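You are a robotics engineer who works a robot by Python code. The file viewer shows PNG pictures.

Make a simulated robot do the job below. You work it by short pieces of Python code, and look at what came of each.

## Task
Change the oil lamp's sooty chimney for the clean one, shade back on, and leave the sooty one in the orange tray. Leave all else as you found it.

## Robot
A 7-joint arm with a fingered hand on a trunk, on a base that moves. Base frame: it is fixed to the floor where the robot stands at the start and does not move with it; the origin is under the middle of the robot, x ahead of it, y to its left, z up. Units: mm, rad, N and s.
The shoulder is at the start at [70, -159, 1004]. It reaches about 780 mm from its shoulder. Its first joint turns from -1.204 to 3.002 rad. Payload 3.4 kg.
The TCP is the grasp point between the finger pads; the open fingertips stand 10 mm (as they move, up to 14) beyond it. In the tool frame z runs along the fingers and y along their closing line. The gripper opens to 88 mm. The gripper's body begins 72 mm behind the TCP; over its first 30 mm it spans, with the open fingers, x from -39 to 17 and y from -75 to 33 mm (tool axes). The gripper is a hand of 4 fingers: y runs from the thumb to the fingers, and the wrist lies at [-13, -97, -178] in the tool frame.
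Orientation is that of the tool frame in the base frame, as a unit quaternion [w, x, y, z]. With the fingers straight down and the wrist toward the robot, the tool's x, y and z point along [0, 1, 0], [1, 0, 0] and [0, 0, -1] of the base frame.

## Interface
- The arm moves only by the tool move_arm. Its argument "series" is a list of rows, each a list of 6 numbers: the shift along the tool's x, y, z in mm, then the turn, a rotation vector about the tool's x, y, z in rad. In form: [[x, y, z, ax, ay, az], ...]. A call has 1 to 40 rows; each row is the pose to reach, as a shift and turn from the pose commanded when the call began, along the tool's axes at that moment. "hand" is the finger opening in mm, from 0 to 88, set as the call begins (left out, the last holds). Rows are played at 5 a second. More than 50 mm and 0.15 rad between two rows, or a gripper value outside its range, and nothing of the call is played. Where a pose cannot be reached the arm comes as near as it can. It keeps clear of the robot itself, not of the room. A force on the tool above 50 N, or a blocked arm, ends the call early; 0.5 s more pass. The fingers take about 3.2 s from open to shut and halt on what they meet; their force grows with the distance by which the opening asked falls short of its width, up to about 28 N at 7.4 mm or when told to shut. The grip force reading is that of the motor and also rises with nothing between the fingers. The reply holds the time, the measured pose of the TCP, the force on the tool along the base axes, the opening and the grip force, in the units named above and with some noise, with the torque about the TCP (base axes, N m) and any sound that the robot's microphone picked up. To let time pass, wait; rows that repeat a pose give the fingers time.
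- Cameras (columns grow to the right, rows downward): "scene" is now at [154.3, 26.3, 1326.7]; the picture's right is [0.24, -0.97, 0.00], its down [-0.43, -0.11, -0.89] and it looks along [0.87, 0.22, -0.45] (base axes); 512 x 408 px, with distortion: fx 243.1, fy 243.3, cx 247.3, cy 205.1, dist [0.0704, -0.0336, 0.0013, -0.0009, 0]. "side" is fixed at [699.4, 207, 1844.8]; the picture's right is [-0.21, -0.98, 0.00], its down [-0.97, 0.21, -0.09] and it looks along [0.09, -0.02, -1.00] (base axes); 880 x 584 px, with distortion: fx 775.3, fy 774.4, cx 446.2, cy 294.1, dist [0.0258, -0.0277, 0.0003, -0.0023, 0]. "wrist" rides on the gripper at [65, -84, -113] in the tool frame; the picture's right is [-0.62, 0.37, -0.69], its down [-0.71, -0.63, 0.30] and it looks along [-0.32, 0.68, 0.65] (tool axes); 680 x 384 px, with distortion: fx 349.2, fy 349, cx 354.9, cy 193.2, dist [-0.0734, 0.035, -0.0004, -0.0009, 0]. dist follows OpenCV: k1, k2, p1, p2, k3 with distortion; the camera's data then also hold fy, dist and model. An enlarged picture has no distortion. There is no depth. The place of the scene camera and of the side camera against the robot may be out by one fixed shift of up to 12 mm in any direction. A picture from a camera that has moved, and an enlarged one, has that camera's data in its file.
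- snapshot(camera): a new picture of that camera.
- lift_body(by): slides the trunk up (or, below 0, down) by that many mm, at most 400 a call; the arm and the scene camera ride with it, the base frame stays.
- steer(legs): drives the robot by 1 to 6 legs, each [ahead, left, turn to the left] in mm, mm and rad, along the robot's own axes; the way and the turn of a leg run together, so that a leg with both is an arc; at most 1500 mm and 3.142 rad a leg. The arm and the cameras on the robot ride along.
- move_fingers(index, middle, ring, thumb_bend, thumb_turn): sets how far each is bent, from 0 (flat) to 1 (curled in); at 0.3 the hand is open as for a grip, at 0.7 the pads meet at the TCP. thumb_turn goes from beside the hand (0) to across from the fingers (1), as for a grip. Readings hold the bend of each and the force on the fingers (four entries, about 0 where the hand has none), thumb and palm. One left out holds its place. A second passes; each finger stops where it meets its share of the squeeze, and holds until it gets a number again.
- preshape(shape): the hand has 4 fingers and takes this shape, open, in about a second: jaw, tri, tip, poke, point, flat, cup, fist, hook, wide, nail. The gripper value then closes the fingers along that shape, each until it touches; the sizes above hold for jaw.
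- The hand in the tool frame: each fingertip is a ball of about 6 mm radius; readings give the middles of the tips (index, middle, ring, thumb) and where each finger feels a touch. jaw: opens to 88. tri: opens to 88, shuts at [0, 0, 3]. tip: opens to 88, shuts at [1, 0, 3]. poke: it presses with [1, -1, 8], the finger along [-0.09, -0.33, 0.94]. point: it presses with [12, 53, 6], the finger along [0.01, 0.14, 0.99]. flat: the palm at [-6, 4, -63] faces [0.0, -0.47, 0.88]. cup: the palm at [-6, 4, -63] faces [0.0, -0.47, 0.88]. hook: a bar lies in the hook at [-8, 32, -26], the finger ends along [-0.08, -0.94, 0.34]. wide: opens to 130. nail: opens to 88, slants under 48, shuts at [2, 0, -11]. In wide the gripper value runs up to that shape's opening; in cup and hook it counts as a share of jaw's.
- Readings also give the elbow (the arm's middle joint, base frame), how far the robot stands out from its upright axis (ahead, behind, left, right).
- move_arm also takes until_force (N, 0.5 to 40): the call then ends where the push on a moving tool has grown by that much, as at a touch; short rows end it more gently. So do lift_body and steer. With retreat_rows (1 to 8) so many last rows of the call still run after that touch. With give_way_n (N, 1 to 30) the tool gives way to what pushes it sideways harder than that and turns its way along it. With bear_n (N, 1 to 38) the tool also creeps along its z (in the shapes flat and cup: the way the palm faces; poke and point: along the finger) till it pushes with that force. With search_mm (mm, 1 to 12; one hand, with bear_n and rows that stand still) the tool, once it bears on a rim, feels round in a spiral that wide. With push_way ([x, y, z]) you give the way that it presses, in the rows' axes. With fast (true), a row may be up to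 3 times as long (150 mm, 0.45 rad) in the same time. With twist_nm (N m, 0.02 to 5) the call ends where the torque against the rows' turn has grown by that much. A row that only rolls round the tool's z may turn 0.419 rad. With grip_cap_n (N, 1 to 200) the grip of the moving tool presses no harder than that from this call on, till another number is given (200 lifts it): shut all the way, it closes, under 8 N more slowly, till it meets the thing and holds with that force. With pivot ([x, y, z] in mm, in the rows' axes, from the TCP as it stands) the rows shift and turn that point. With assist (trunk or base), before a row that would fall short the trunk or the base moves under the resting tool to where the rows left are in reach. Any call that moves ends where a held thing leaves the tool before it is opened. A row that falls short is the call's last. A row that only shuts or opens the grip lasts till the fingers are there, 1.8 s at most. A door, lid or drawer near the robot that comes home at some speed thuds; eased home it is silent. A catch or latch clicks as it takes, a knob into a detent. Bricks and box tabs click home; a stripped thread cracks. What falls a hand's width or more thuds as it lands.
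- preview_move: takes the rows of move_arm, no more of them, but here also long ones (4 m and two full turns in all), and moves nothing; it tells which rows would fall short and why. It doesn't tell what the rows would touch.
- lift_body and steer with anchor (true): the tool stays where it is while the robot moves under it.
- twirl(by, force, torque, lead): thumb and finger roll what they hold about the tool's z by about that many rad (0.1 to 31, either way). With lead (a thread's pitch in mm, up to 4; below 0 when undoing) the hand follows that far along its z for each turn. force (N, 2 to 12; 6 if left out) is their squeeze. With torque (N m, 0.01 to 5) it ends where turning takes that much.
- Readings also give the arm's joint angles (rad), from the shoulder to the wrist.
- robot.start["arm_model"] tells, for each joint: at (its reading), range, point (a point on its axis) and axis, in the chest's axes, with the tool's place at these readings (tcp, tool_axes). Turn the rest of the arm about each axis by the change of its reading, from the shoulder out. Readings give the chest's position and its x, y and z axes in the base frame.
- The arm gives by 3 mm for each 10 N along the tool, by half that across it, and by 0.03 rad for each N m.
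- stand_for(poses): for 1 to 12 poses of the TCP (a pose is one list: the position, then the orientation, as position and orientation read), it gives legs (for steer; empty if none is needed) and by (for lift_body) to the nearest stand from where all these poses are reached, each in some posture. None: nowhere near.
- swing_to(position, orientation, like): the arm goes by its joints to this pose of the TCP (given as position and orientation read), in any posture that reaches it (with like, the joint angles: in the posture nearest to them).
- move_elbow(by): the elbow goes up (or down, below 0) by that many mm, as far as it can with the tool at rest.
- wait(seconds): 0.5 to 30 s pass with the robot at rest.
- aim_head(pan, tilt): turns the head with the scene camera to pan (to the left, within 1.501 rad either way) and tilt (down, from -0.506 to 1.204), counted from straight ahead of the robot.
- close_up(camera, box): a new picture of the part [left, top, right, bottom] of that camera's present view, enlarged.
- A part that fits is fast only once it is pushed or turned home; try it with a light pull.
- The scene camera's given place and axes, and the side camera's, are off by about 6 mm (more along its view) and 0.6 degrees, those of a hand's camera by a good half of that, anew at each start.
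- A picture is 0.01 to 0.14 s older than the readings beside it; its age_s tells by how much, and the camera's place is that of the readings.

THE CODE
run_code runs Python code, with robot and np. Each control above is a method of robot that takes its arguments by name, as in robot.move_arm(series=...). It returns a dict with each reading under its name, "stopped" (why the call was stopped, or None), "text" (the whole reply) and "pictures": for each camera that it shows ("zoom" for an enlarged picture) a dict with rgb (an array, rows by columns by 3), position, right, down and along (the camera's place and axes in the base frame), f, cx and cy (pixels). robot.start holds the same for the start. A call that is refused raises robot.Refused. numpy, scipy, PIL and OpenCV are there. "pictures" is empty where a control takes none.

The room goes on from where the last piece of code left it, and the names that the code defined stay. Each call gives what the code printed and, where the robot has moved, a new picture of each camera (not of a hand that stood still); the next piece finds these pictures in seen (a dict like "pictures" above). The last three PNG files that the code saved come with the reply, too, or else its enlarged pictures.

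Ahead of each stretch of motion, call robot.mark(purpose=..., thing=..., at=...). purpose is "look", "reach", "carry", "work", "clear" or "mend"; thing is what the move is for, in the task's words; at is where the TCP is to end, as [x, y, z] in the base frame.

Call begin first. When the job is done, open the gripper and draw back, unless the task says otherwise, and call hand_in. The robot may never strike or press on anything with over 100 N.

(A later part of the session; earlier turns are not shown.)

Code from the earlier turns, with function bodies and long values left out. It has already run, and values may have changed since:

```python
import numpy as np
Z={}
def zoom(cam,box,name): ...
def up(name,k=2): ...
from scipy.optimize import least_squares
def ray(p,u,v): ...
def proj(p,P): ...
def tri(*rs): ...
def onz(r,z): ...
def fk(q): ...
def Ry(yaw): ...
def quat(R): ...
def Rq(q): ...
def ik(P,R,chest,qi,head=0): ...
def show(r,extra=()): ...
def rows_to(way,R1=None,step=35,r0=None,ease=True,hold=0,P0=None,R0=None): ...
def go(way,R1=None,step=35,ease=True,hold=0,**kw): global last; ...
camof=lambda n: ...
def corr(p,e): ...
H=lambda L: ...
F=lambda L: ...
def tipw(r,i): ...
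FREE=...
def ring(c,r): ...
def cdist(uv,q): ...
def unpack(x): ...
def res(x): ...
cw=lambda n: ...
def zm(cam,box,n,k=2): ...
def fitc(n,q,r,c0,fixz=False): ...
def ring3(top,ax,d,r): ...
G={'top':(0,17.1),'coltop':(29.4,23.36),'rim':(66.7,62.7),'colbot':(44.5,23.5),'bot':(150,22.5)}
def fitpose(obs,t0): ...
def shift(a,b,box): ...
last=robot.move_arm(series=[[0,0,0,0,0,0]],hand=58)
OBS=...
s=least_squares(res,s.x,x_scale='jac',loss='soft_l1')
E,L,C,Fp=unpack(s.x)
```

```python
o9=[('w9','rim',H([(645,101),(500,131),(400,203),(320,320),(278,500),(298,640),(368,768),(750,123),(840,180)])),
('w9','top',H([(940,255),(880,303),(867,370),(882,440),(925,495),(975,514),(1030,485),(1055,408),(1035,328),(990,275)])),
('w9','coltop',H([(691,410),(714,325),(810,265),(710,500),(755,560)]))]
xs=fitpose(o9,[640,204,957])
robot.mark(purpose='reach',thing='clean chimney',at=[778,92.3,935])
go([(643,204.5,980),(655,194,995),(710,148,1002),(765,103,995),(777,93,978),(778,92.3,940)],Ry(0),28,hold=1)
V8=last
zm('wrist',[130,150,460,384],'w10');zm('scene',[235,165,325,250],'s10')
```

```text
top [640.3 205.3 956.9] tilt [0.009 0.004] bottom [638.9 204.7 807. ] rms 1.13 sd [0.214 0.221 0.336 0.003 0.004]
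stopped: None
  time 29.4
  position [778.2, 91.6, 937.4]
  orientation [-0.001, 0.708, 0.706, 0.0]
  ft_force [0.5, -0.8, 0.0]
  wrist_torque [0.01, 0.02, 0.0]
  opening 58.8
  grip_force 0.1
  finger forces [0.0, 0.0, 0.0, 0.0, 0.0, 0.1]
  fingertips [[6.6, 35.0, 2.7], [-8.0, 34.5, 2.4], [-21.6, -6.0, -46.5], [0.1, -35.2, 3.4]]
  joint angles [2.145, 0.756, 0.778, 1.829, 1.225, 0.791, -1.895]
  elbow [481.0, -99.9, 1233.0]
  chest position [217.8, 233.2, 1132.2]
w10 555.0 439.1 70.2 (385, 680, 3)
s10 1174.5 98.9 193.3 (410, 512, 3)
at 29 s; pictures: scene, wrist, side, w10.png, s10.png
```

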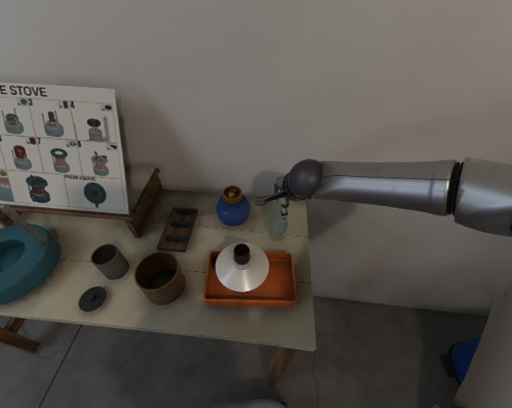

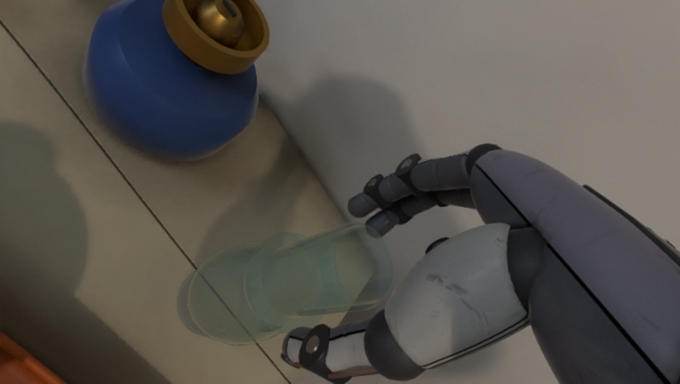

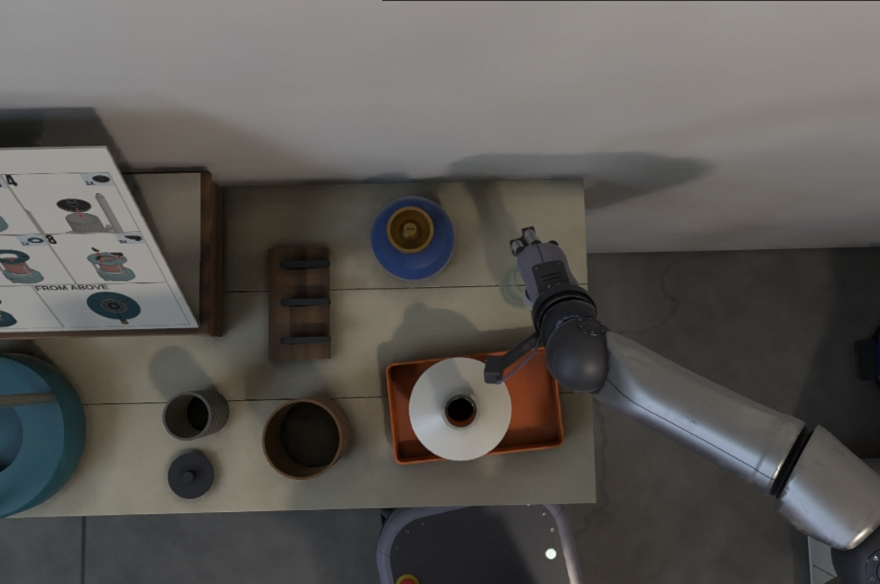

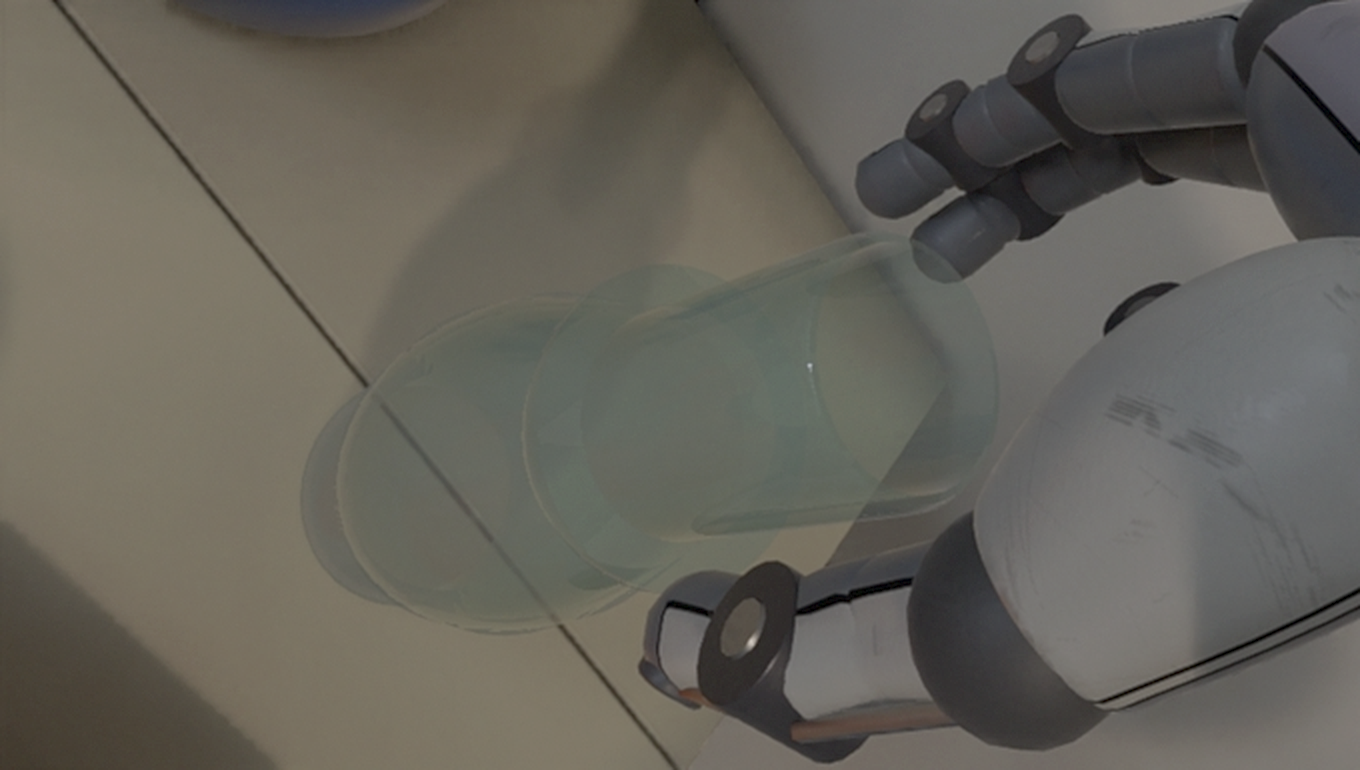

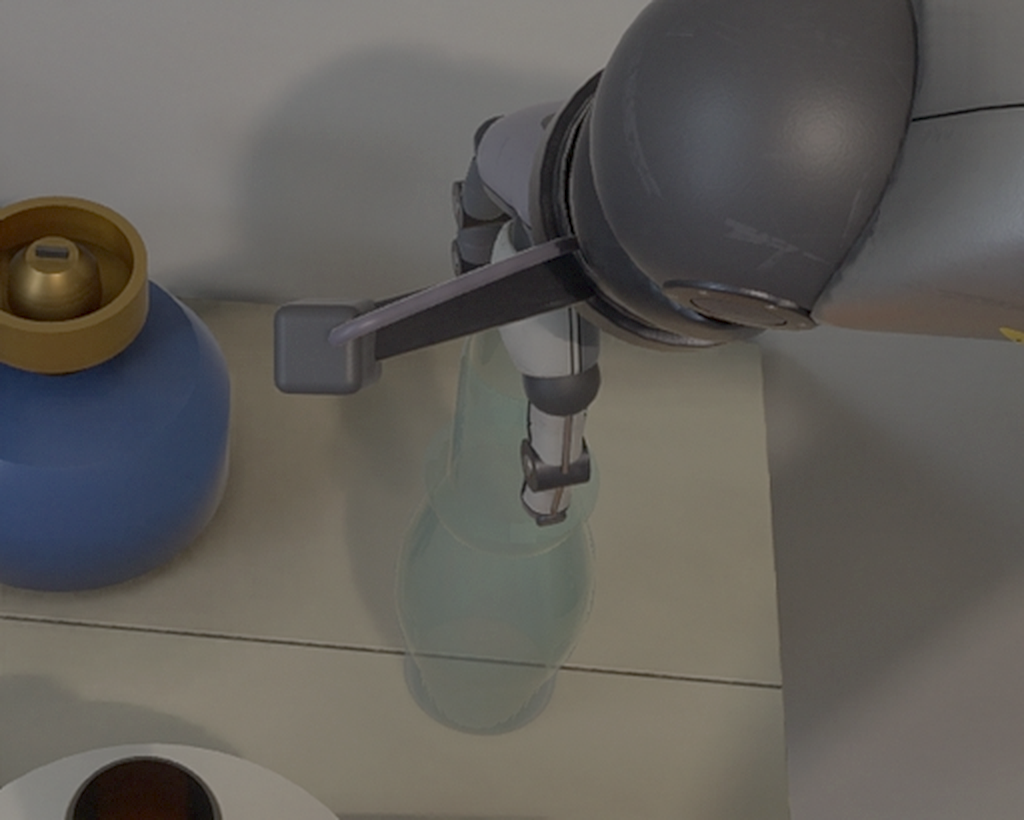

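```python
qt=H([(885,233),(820,285),(807,365),(825,440),(870,485),(999,385),(978,305),(985,455)])
qf=H([(660,265),(570,315),(524,430),(540,510),(590,567),(640,588)])
qb=H([(301,495),(320,430),(355,396),(320,562),(370,600)])
qbs=H([(480,736),(404,670),(556,685),(430,718),(530,721)])
print(fitc('w10',qt,17.2,[775,92,952.5],True),fitc('w10',qt,17.2,[775,92,952.5]))
def f(x):
    X,Y,zt,df,rf,rb,h=x
    return np.r_[cdist(proj(cw('w10'),ring([X,Y,zt],17.2)),qt),cdist(proj(cw('w10'),ring([X,Y,zt-df],rf)),qf),cdist(proj(cw('w10'),ring([X,Y,zt-h],rb)),qb),cdist(proj(cw('s10'),ring([X,Y,zt-h],rb)),qbs)]
t=least_squares(f,[775,92,952.5,56,25,22.5,150]);print(t.x,np.sqrt(np.mean(t.fun**2)))
zm('wrist',[70,0,290,165],'w11')
```

```text
(array([776.3,  92.5]), np.float64(1.05)) (array([776.4,  92.5, 952.4]), np.float64(1.04))
[777.3    91.368 951.011  53.581  25.283  23.826 150.796] 1.2774204178498896
w11 780.6 742.7 448.0 (385, 680, 3)
at 29 s; pictures: w11.png
```

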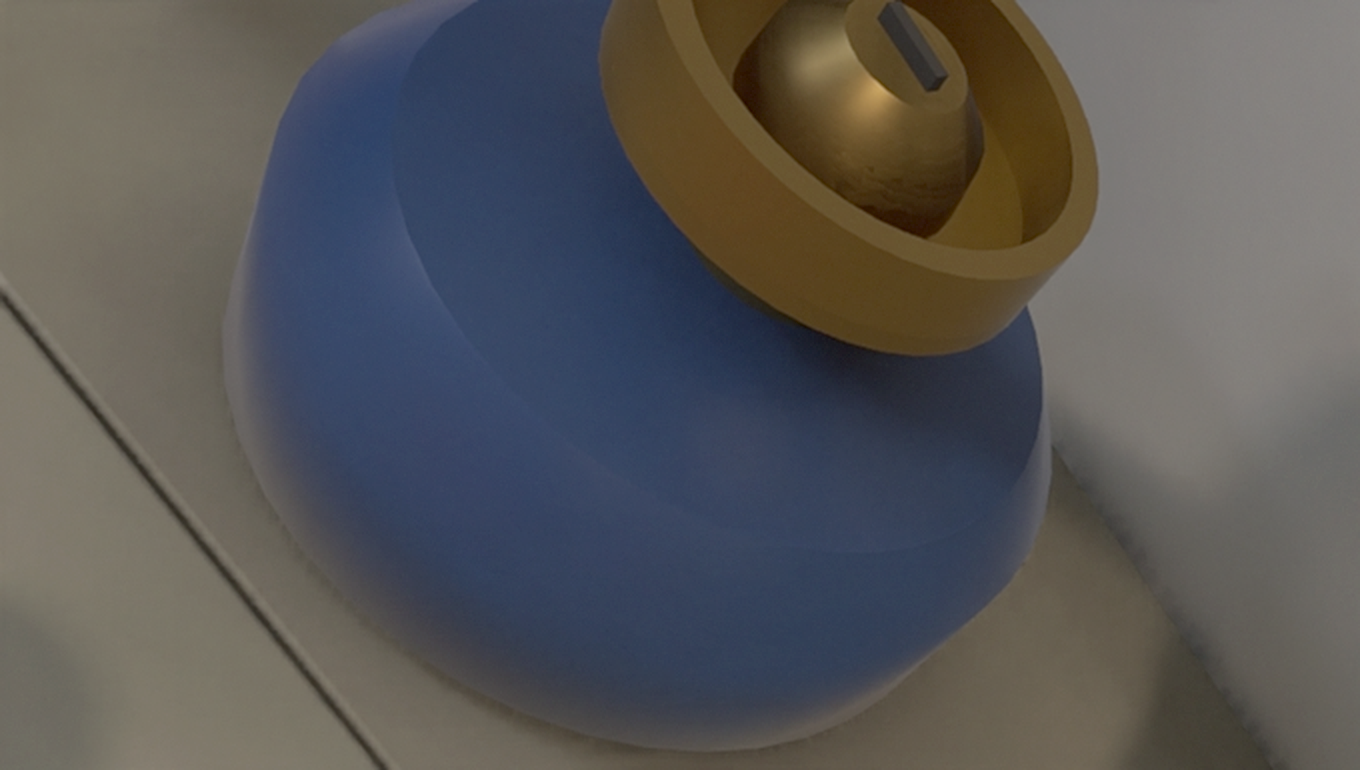

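```python
go([(779,92.2,935)],None,20,hand=0,grip_cap_n=14,hold=11)
V9=last
zm('wrist',[130,150,460,384],'w12');zm('scene',[235,165,325,250],'s12')
```

```text
stopped: None
  time 32.1
  position [781.2, 91.8, 937.2]
  orientation [-0.001, 0.709, 0.706, 0.0]
  ft_force [0.0, 0.0, -0.6]
  wrist_torque [-0.01, -0.02, 0.04]
  opening 27.1
  grip_force 13.7
  finger forces [6.7, 7.2, 0.1, 0.0, 13.7, 0.0]
  fingertips [[8.4, 17.6, 3.3], [-7.0, 18.6, 2.9], [-21.4, -5.8, -53.0], [0.3, -21.7, 1.6]]
  joint angles [2.138, 0.752, 0.777, 1.824, 1.22, 0.787, -1.892]
  elbow [484.1, -98.9, 1232.4]
  chest position [217.9, 233.2, 1132.2]
w12 555.0 439.1 70.2 (385, 680, 3)
s12 1174.5 98.9 193.3 (410, 512, 3)
at 32 s; pictures: scene, wrist, side, w12.png, s12.png
```

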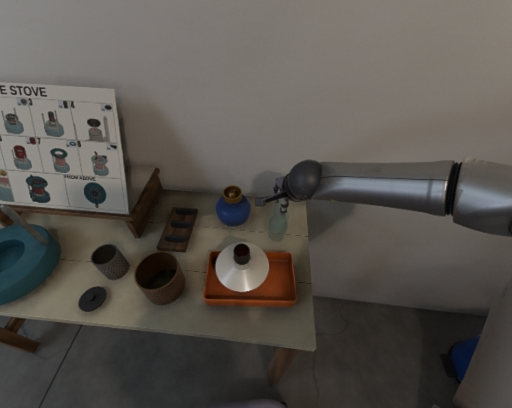

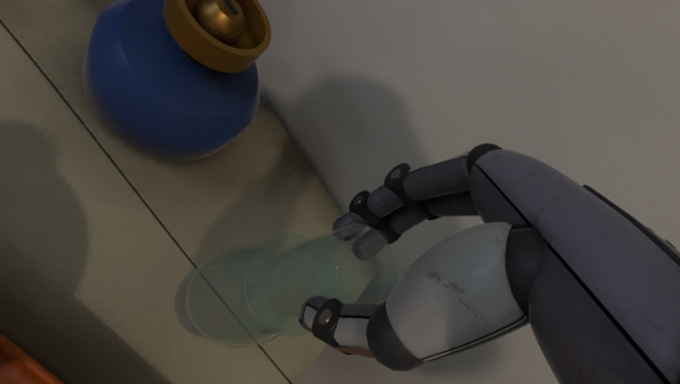

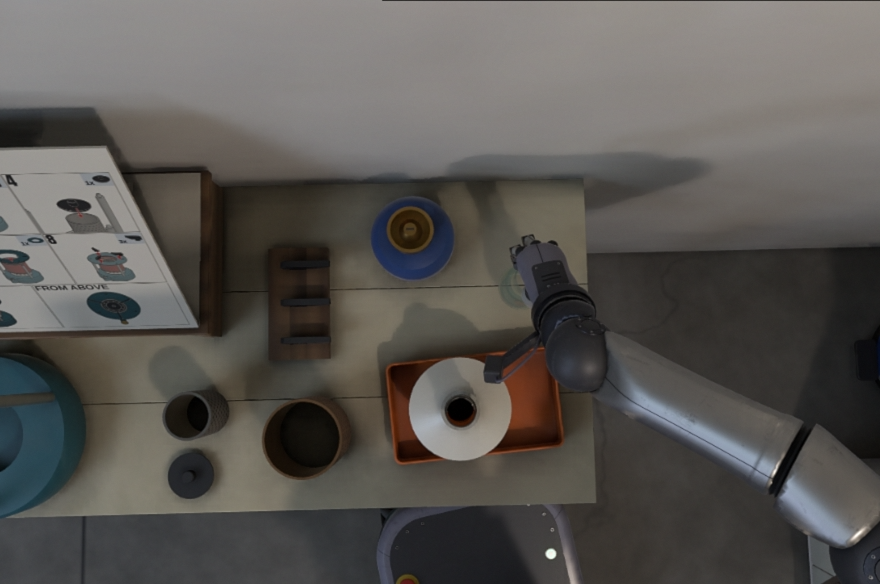

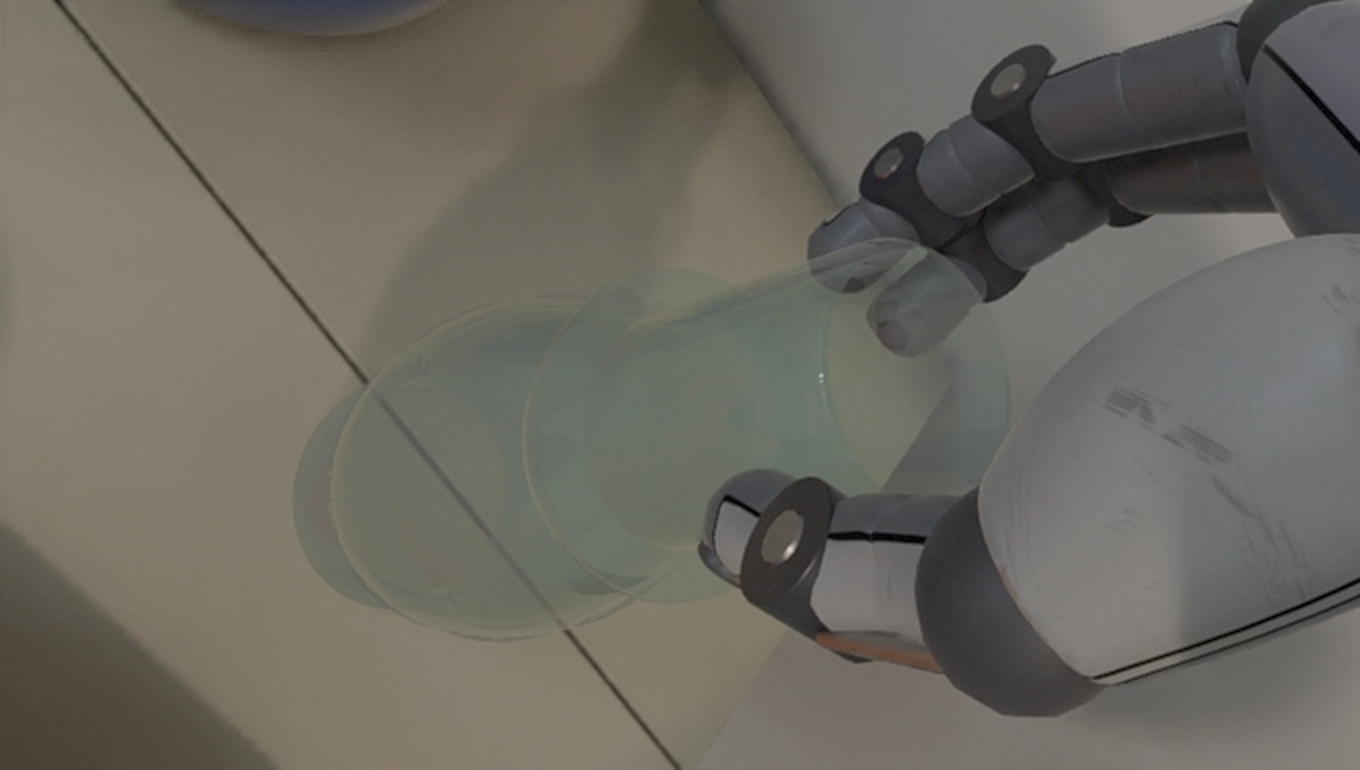

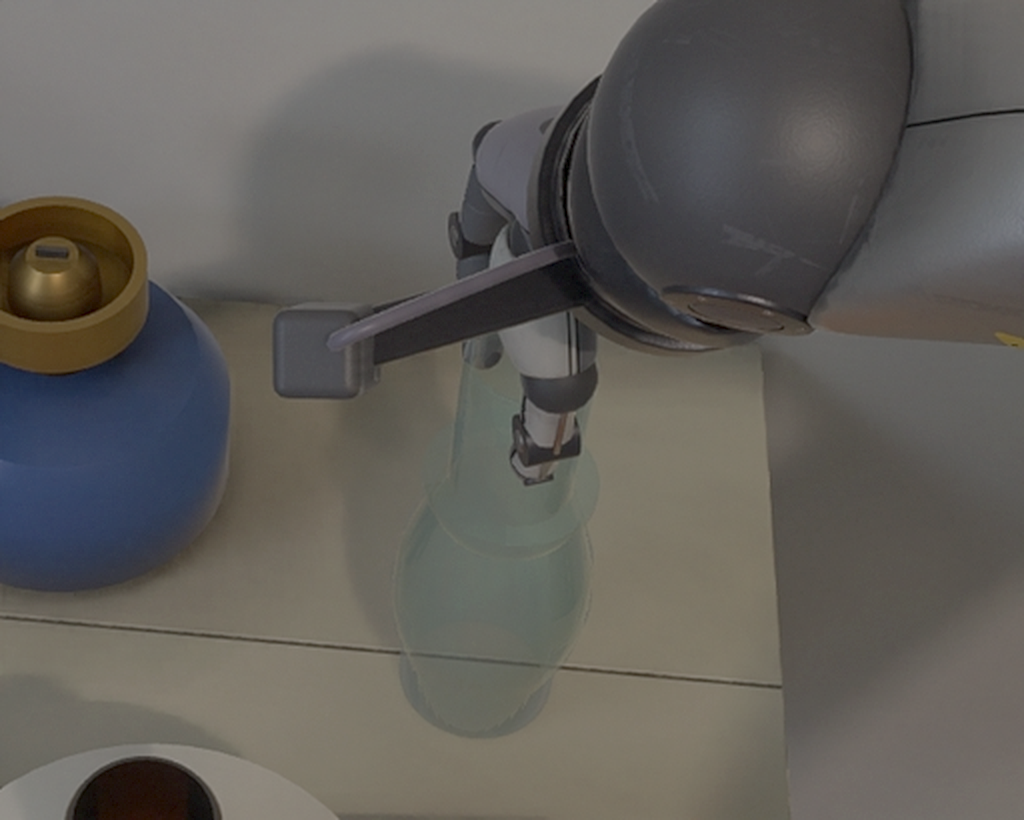

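```python
robot.mark(purpose='carry',thing='clean chimney',at=[873,217.5,1020])
go([(781,93,985),(795,115,1035),(840,175,1064),(870,213,1062),(874,217.3,1049)],None,28,hold=1)
V10=last
zm('wrist',[130,150,460,384],'w13');zm('scene',[190,135,280,225],'s13')
```

```text
stopped: None
  time 35.2
  position [872.2, 219.1, 1048.2]
  orientation [-0.001, 0.706, 0.708, -0.001]
  ft_force [0.2, -0.4, -0.6]
  wrist_torque [-0.02, 0.01, 0.01]
  opening 27.1
  grip_force 14.1
  finger forces [6.7, 7.3, 0.0, 0.0, 13.8, 0.0]
  fingertips [[8.4, 17.6, 3.3], [-7.0, 18.6, 2.9], [-21.6, -3.7, -54.8], [0.3, -21.7, 1.6]]
  joint angles [2.065, 0.244, 1.016, 1.134, 1.691, 0.974, -2.244]
  elbow [539.6, 32.4, 1251.3]
  chest position [219.3, 235.3, 1132.1]
w13 555.0 439.1 70.2 (385, 680, 3)
s13 1110.6 311.5 318.6 (410, 512, 3)
at 35 s; pictures: scene, wrist, side, w13.png, s13.png
```

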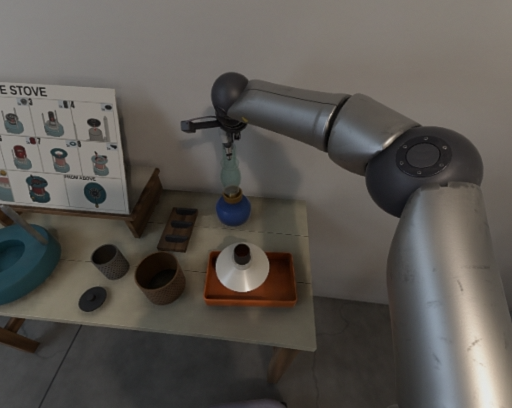

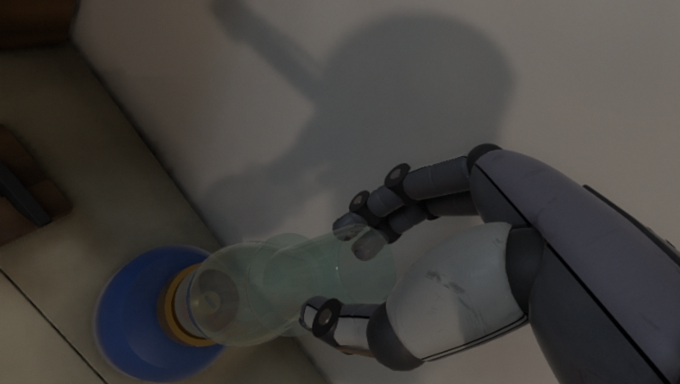

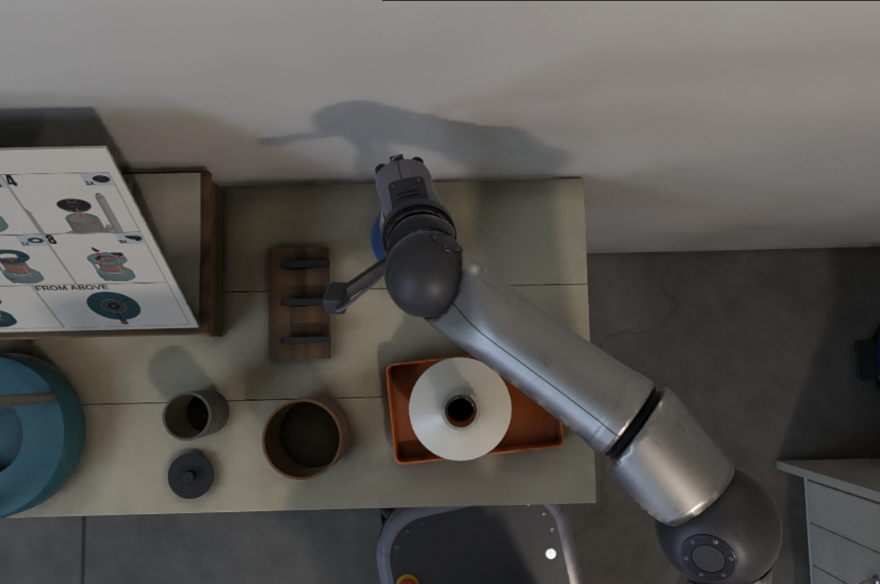

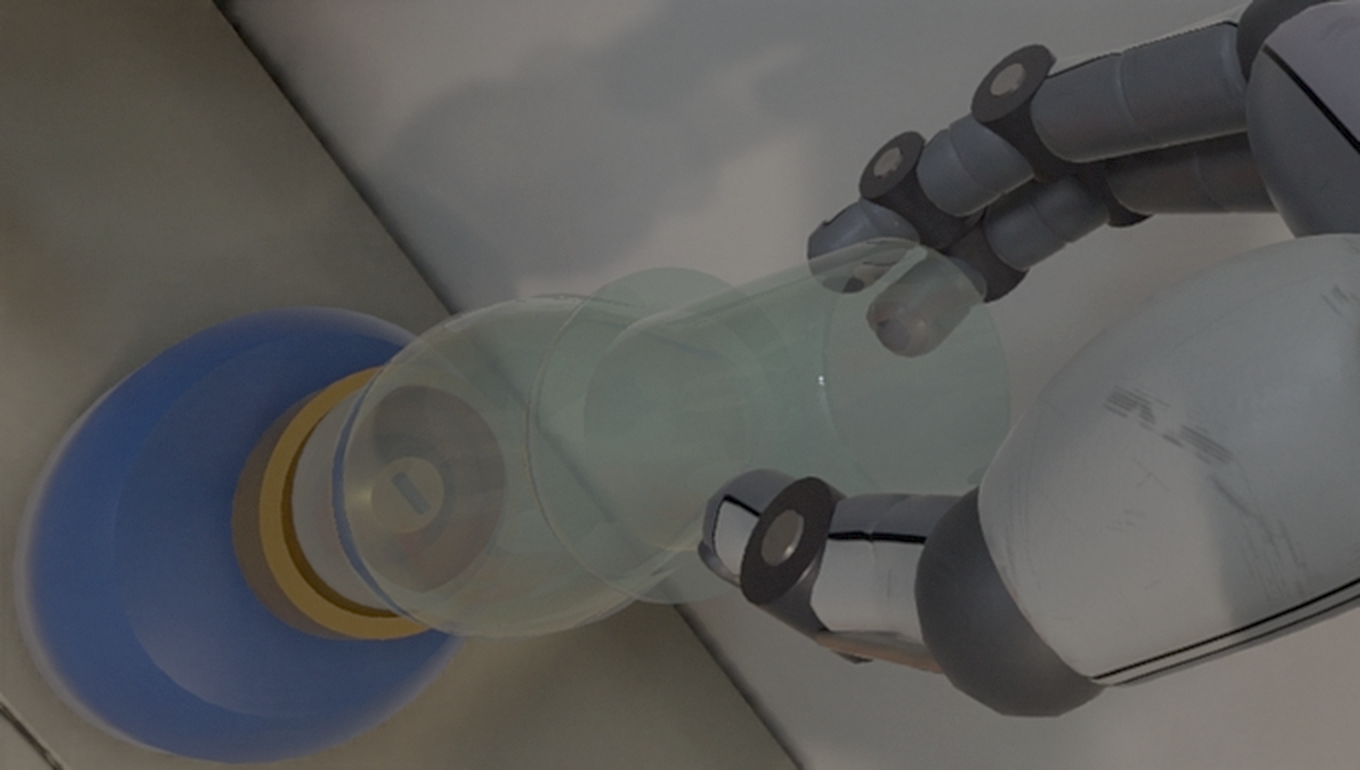

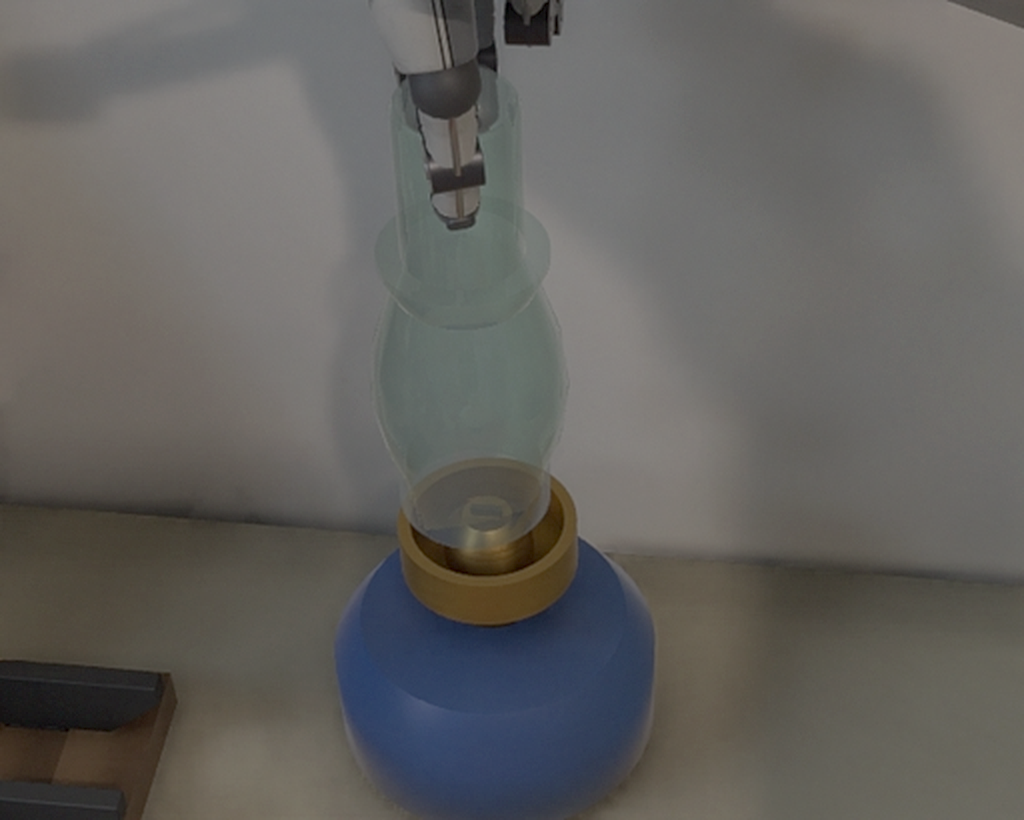

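```python
zm('wrist',[140,250,270,360],'w14');zm('scene',[208,168,258,212],'s14')
```

```text
w14 1164.7 852.1 -190.6 (385, 680, 3)
s14 2267.3 388.7 345.6 (410, 512, 3)
at 35 s; pictures: w14.png, s14.png
```

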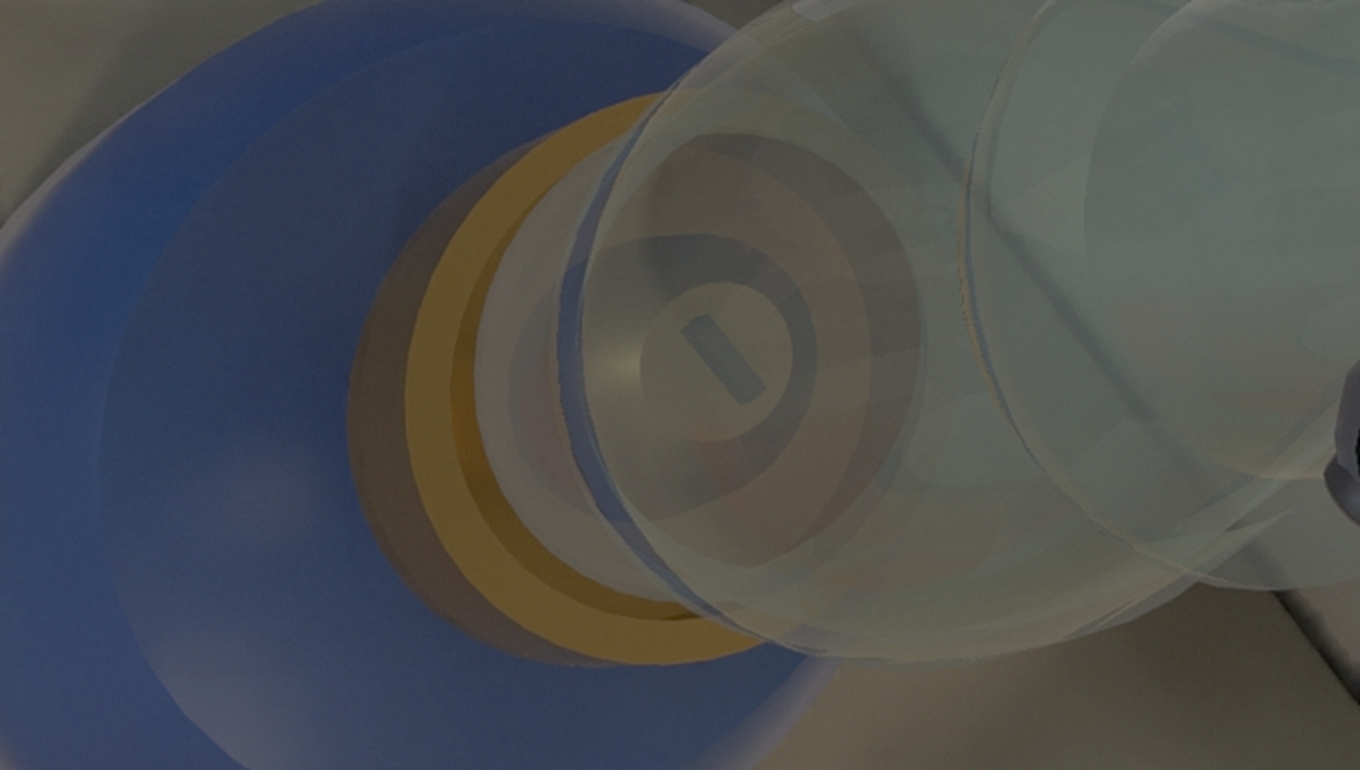

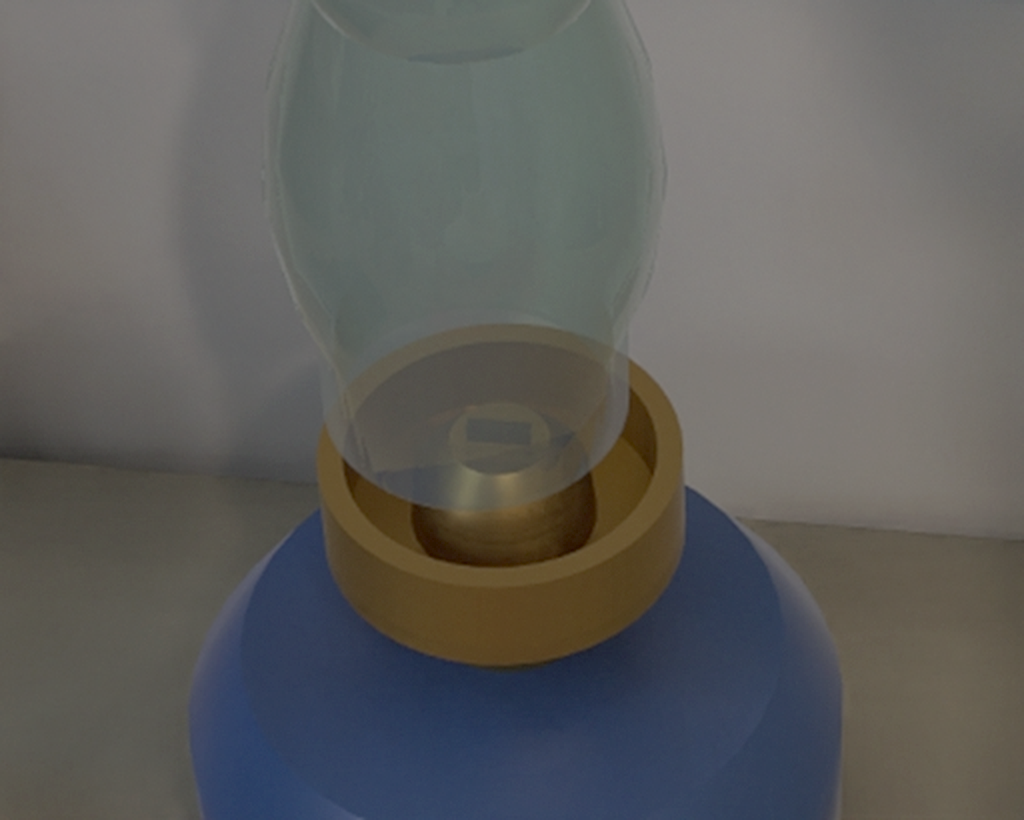

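```python
cupw=H([(405,400),(420,300),(460,222),(530,152),(600,111),(655,94),(418,490),(460,572),(540,638),(650,665),(740,653)])
botw=H([(474,375),(490,280),(530,213),(600,150),(486,455),(520,522),(580,577),(650,601),(927,340)])
cups=H([(318,460),(683,450),(500,587),(500,322),(400,566),(600,562)])
bots=H([(478,511),(323,412),(629,408),(380,488),(580,483),(476,307)])
cW=fitc('w14',cupw,29.1,[870,217,901]);print('cup w',cW,fitc('w14',cupw,29.1,[870,217,901],True))
cS=fitc('s14',cups,29.1,[870,217,901],True);print('cup s',cS)
def fr(n,q,z):
    t=least_squares(lambda c:cdist(proj(cw(n),ring([c[0],c[1],z],c[2])),q),[870,217,24]);return t.x.round(2)
print('cup',fr('w14',cupw,901),fr('s14',cups,901),'inner',fr('w14',H([(449,400),(475,275),(470,495),(560,592),(660,620),(720,133),(921,340),(880,205)]),901))
for z in (912,914,916,918): print(z,fr('w14',botw,z),fr('s14',bots,z))
G['fl']=(54.5,25.4);G['bot']=(150.3,23.8)
o13=[('w13','top',H([(895,237),(832,290),(820,380),(838,450),(1010,392),(990,310)])),('w13','fl',H([(665,267),(573,318),(527,430),(545,520),(660,603)])),('w14','bot',botw)]
fitpose(o13,[869,219,1065])
print('flange scene',fr('s13',H([(375,255),(551,252),(463,329),(465,198)]),1010))
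```

```text
cup w (array([869.2, 216.5, 901.6]), np.float64(0.56)) (array([869.3, 216.4]), np.float64(0.58))
cup s (array([870.1, 217.3]), np.float64(0.46))
cup [869.37 216.36  29.16] [870.06 217.34  29.1 ] inner [869.2  216.56  24.85]
912 [867.58 219.33  23.34] [869.47 220.61  23.44]
914 [866.94 219.88  23.15] [867.48 220.6   23.35]
916 [866.3  220.43  22.96] [865.48 220.59  23.25]
918 [865.67 220.98  22.78] [863.48 220.59  23.16]
top [ 869.4  217.5 1062.3] tilt [ 0.01  -0.011] bottom [867.9 219.1 912.3] rms 2.13 sd [0.346 0.261 0.429 0.002 0.001]
flange scene [866.49 220.08  26.78]
at 35 s; pictures: none, as the robot has not moved
```

```python
def rel(d,**kw): return go([np.array(last['position'])+np.array(x,float) for x in d],**kw)
rel([(2.5,-3.4,-6),(2.5,-3.4,-10)],step=5,hold=1)
zm('wrist',[140,250,270,360],'w15');zm('scene',[208,168,258,212],'s15')
```

```text
stopped: None
  time 36.4
  position [874.2, 216.4, 1038.2]
  orientation [0.0, 0.706, 0.708, 0.0]
  ft_force [0.0, 0.1, -1.6]
  wrist_torque [0.01, 0.0, 0.02]
  opening 26.6
  grip_force 13.7
  finger forces [6.4, 7.2, 0.0, 0.0, 13.4, 0.0]
  fingertips [[8.4, 17.6, 3.3], [-7.0, 18.6, 2.9], [-21.6, -3.7, -54.8], [0.3, -21.7, 1.6]]
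  joint angles [2.049, 0.25, 1.007, 1.14, 1.677, 0.955, -2.238]
  elbow [539.9, 34.9, 1246.4]
  chest position [219.2, 235.3, 1132.1]
w15 1164.7 852.1 -190.6 (385, 680, 3)
s15 2267.3 388.7 345.6 (410, 512, 3)
at 36 s; pictures: scene, wrist, side, w15.png, s15.png
```

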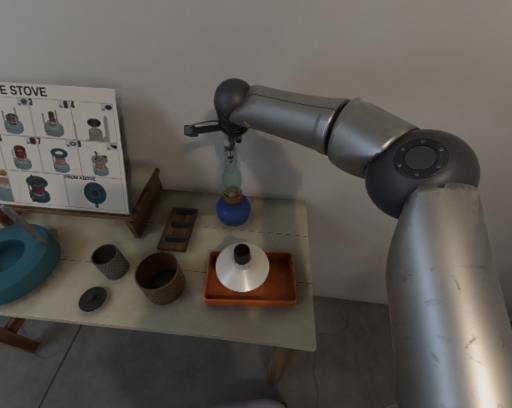

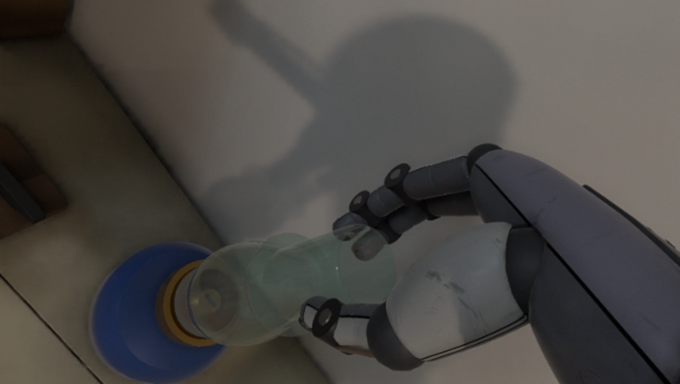

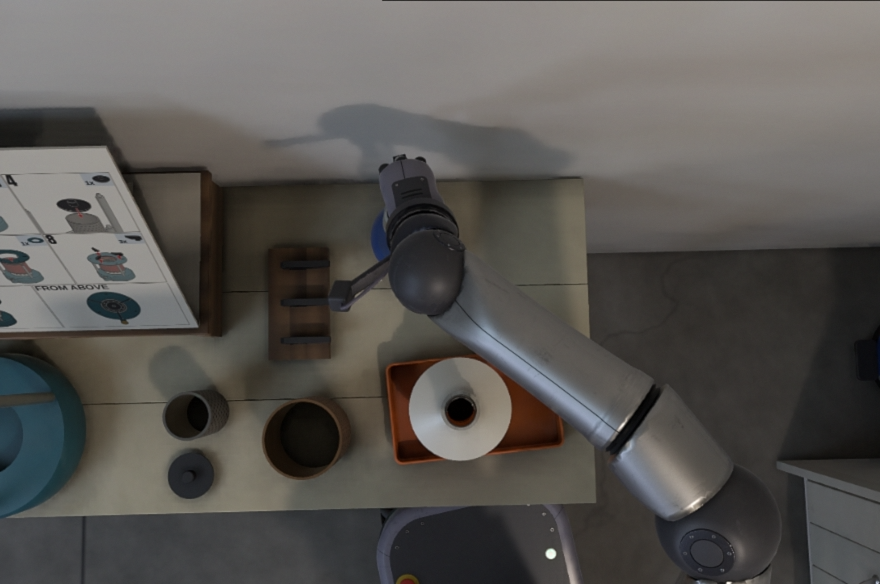

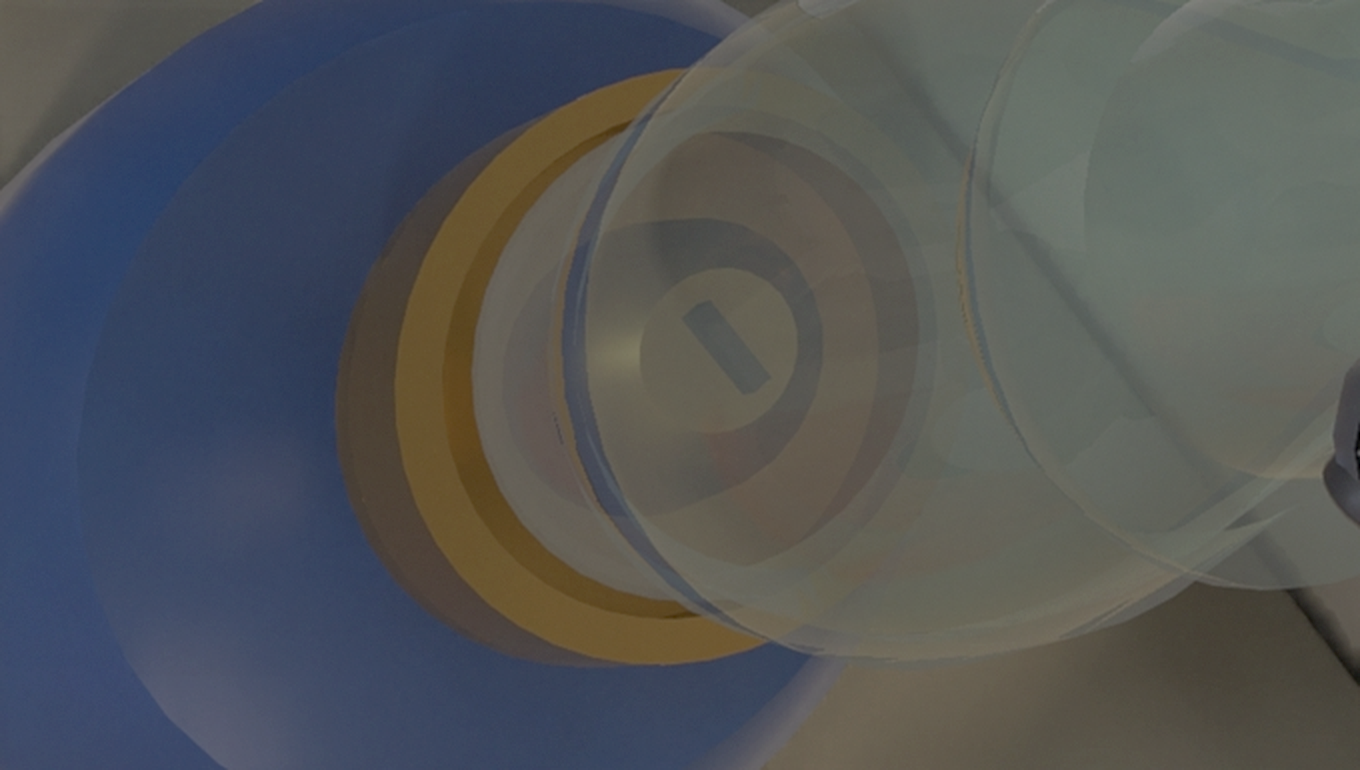

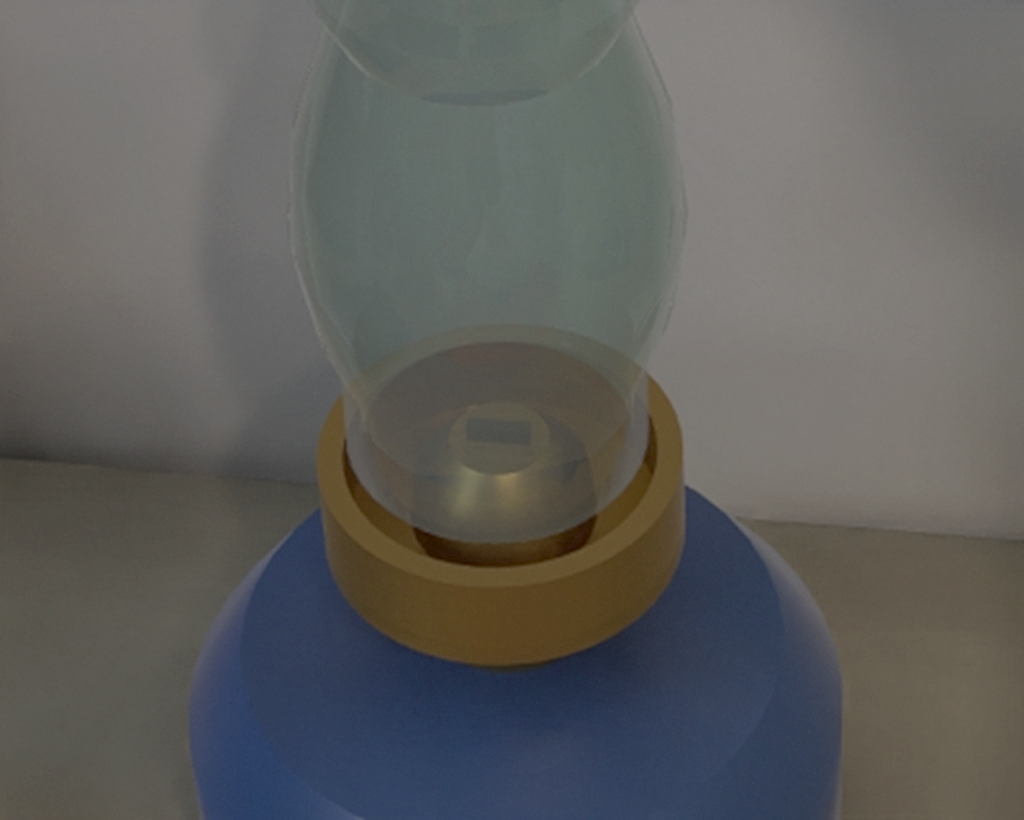

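```python
rel([(0,0,-24)],step=1.6,ease=False,until_force=4.0)
zm('wrist',[130,150,460,384],'w16');zm('scene',[190,140,280,230],'s16')
```

```text
stopped: stopped in row 6: the force on the tool changed by as much as was asked; the commanded pose now lies on the row's line, as far along as the tool got
  time 38.1
  position [874.1, 216.2, 1034.4]
  orientation [0.0, 0.706, 0.708, 0.0]
  ft_force [0.2, 0.7, 2.5]
  wrist_torque [-0.02, 0.0, 0.0]
  opening 26.0
  grip_force 14.0
  finger forces [6.6, 8.1, 0.0, 0.1, 14.4, 0.1]
  fingertips [[6.2, 18.4, 2.9], [-7.9, 18.2, 3.0], [-21.2, -3.3, -55.6], [0.3, -21.7, 1.6]]
  joint angles [2.046, 0.25, 1.004, 1.145, 1.672, 0.949, -2.229]
  elbow [542.3, 33.2, 1245.1]
  chest position [219.0, 235.3, 1132.1]
time: 38.1
position: [874.1, 216.2, 1034.4]
orientation: [0.0, 0.706, 0.708, 0.0]
ft_force: [0.2, 0.7, 2.5]
wrist_torque: [-0.02, 0.0, 0.0]
opening: 26.0
grip_force: 14.0
shape: tri
bend: [0.59, 0.59, 1.0, 0.56, 1.0]
finger forces: [6.6, 8.1, 0.0, 0.1, 14.4, 0.1]
fingertips: [[6.2, 18.4, 2.9], [-7.9, 18.2, 3.0], [-21.2, -3.3, -55.6], [0.3, -21.7, 1.6]]
touch: [[5.8, 14.5, 2.8], [-7.1, 14.8, 3.1], -, [-0.5, -18.6, 1.5]]
joint angles: [2.046, 0.25, 1.004, 1.145, 1.672, 0.949, -2.229]
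elbow: [542.3, 33.2, 1245.1]
joints allow a turn about the tool's z of: [0.873, -0.524]
trunk travel left (down, up): [-756.0, 84.0]
robot x, y, heading: [218.7, 231.9, 0.003]
stands out: [707.0, 253.0, 260.0, 283.0]
chest position: [219.0, 235.3, 1132.1]
chest axes: [[1.0, 0.0043, -0.001], [-0.0043, 1.0, 0.0007], [0.001, -0.0007, 1.0]]
head pan, tilt: [-0.099, 0.848]
stopped in row 6: the force on the tool changed by as much as was asked; the commanded pose now lies on the row's line, as far along as the tool got
w16 555.0 439.1 70.2 (385, 680, 3)
s16 1110.6 311.5 296.0 (410, 512, 3)
at 38 s; pictures: scene, wrist, side, w16.png, s16.png
```

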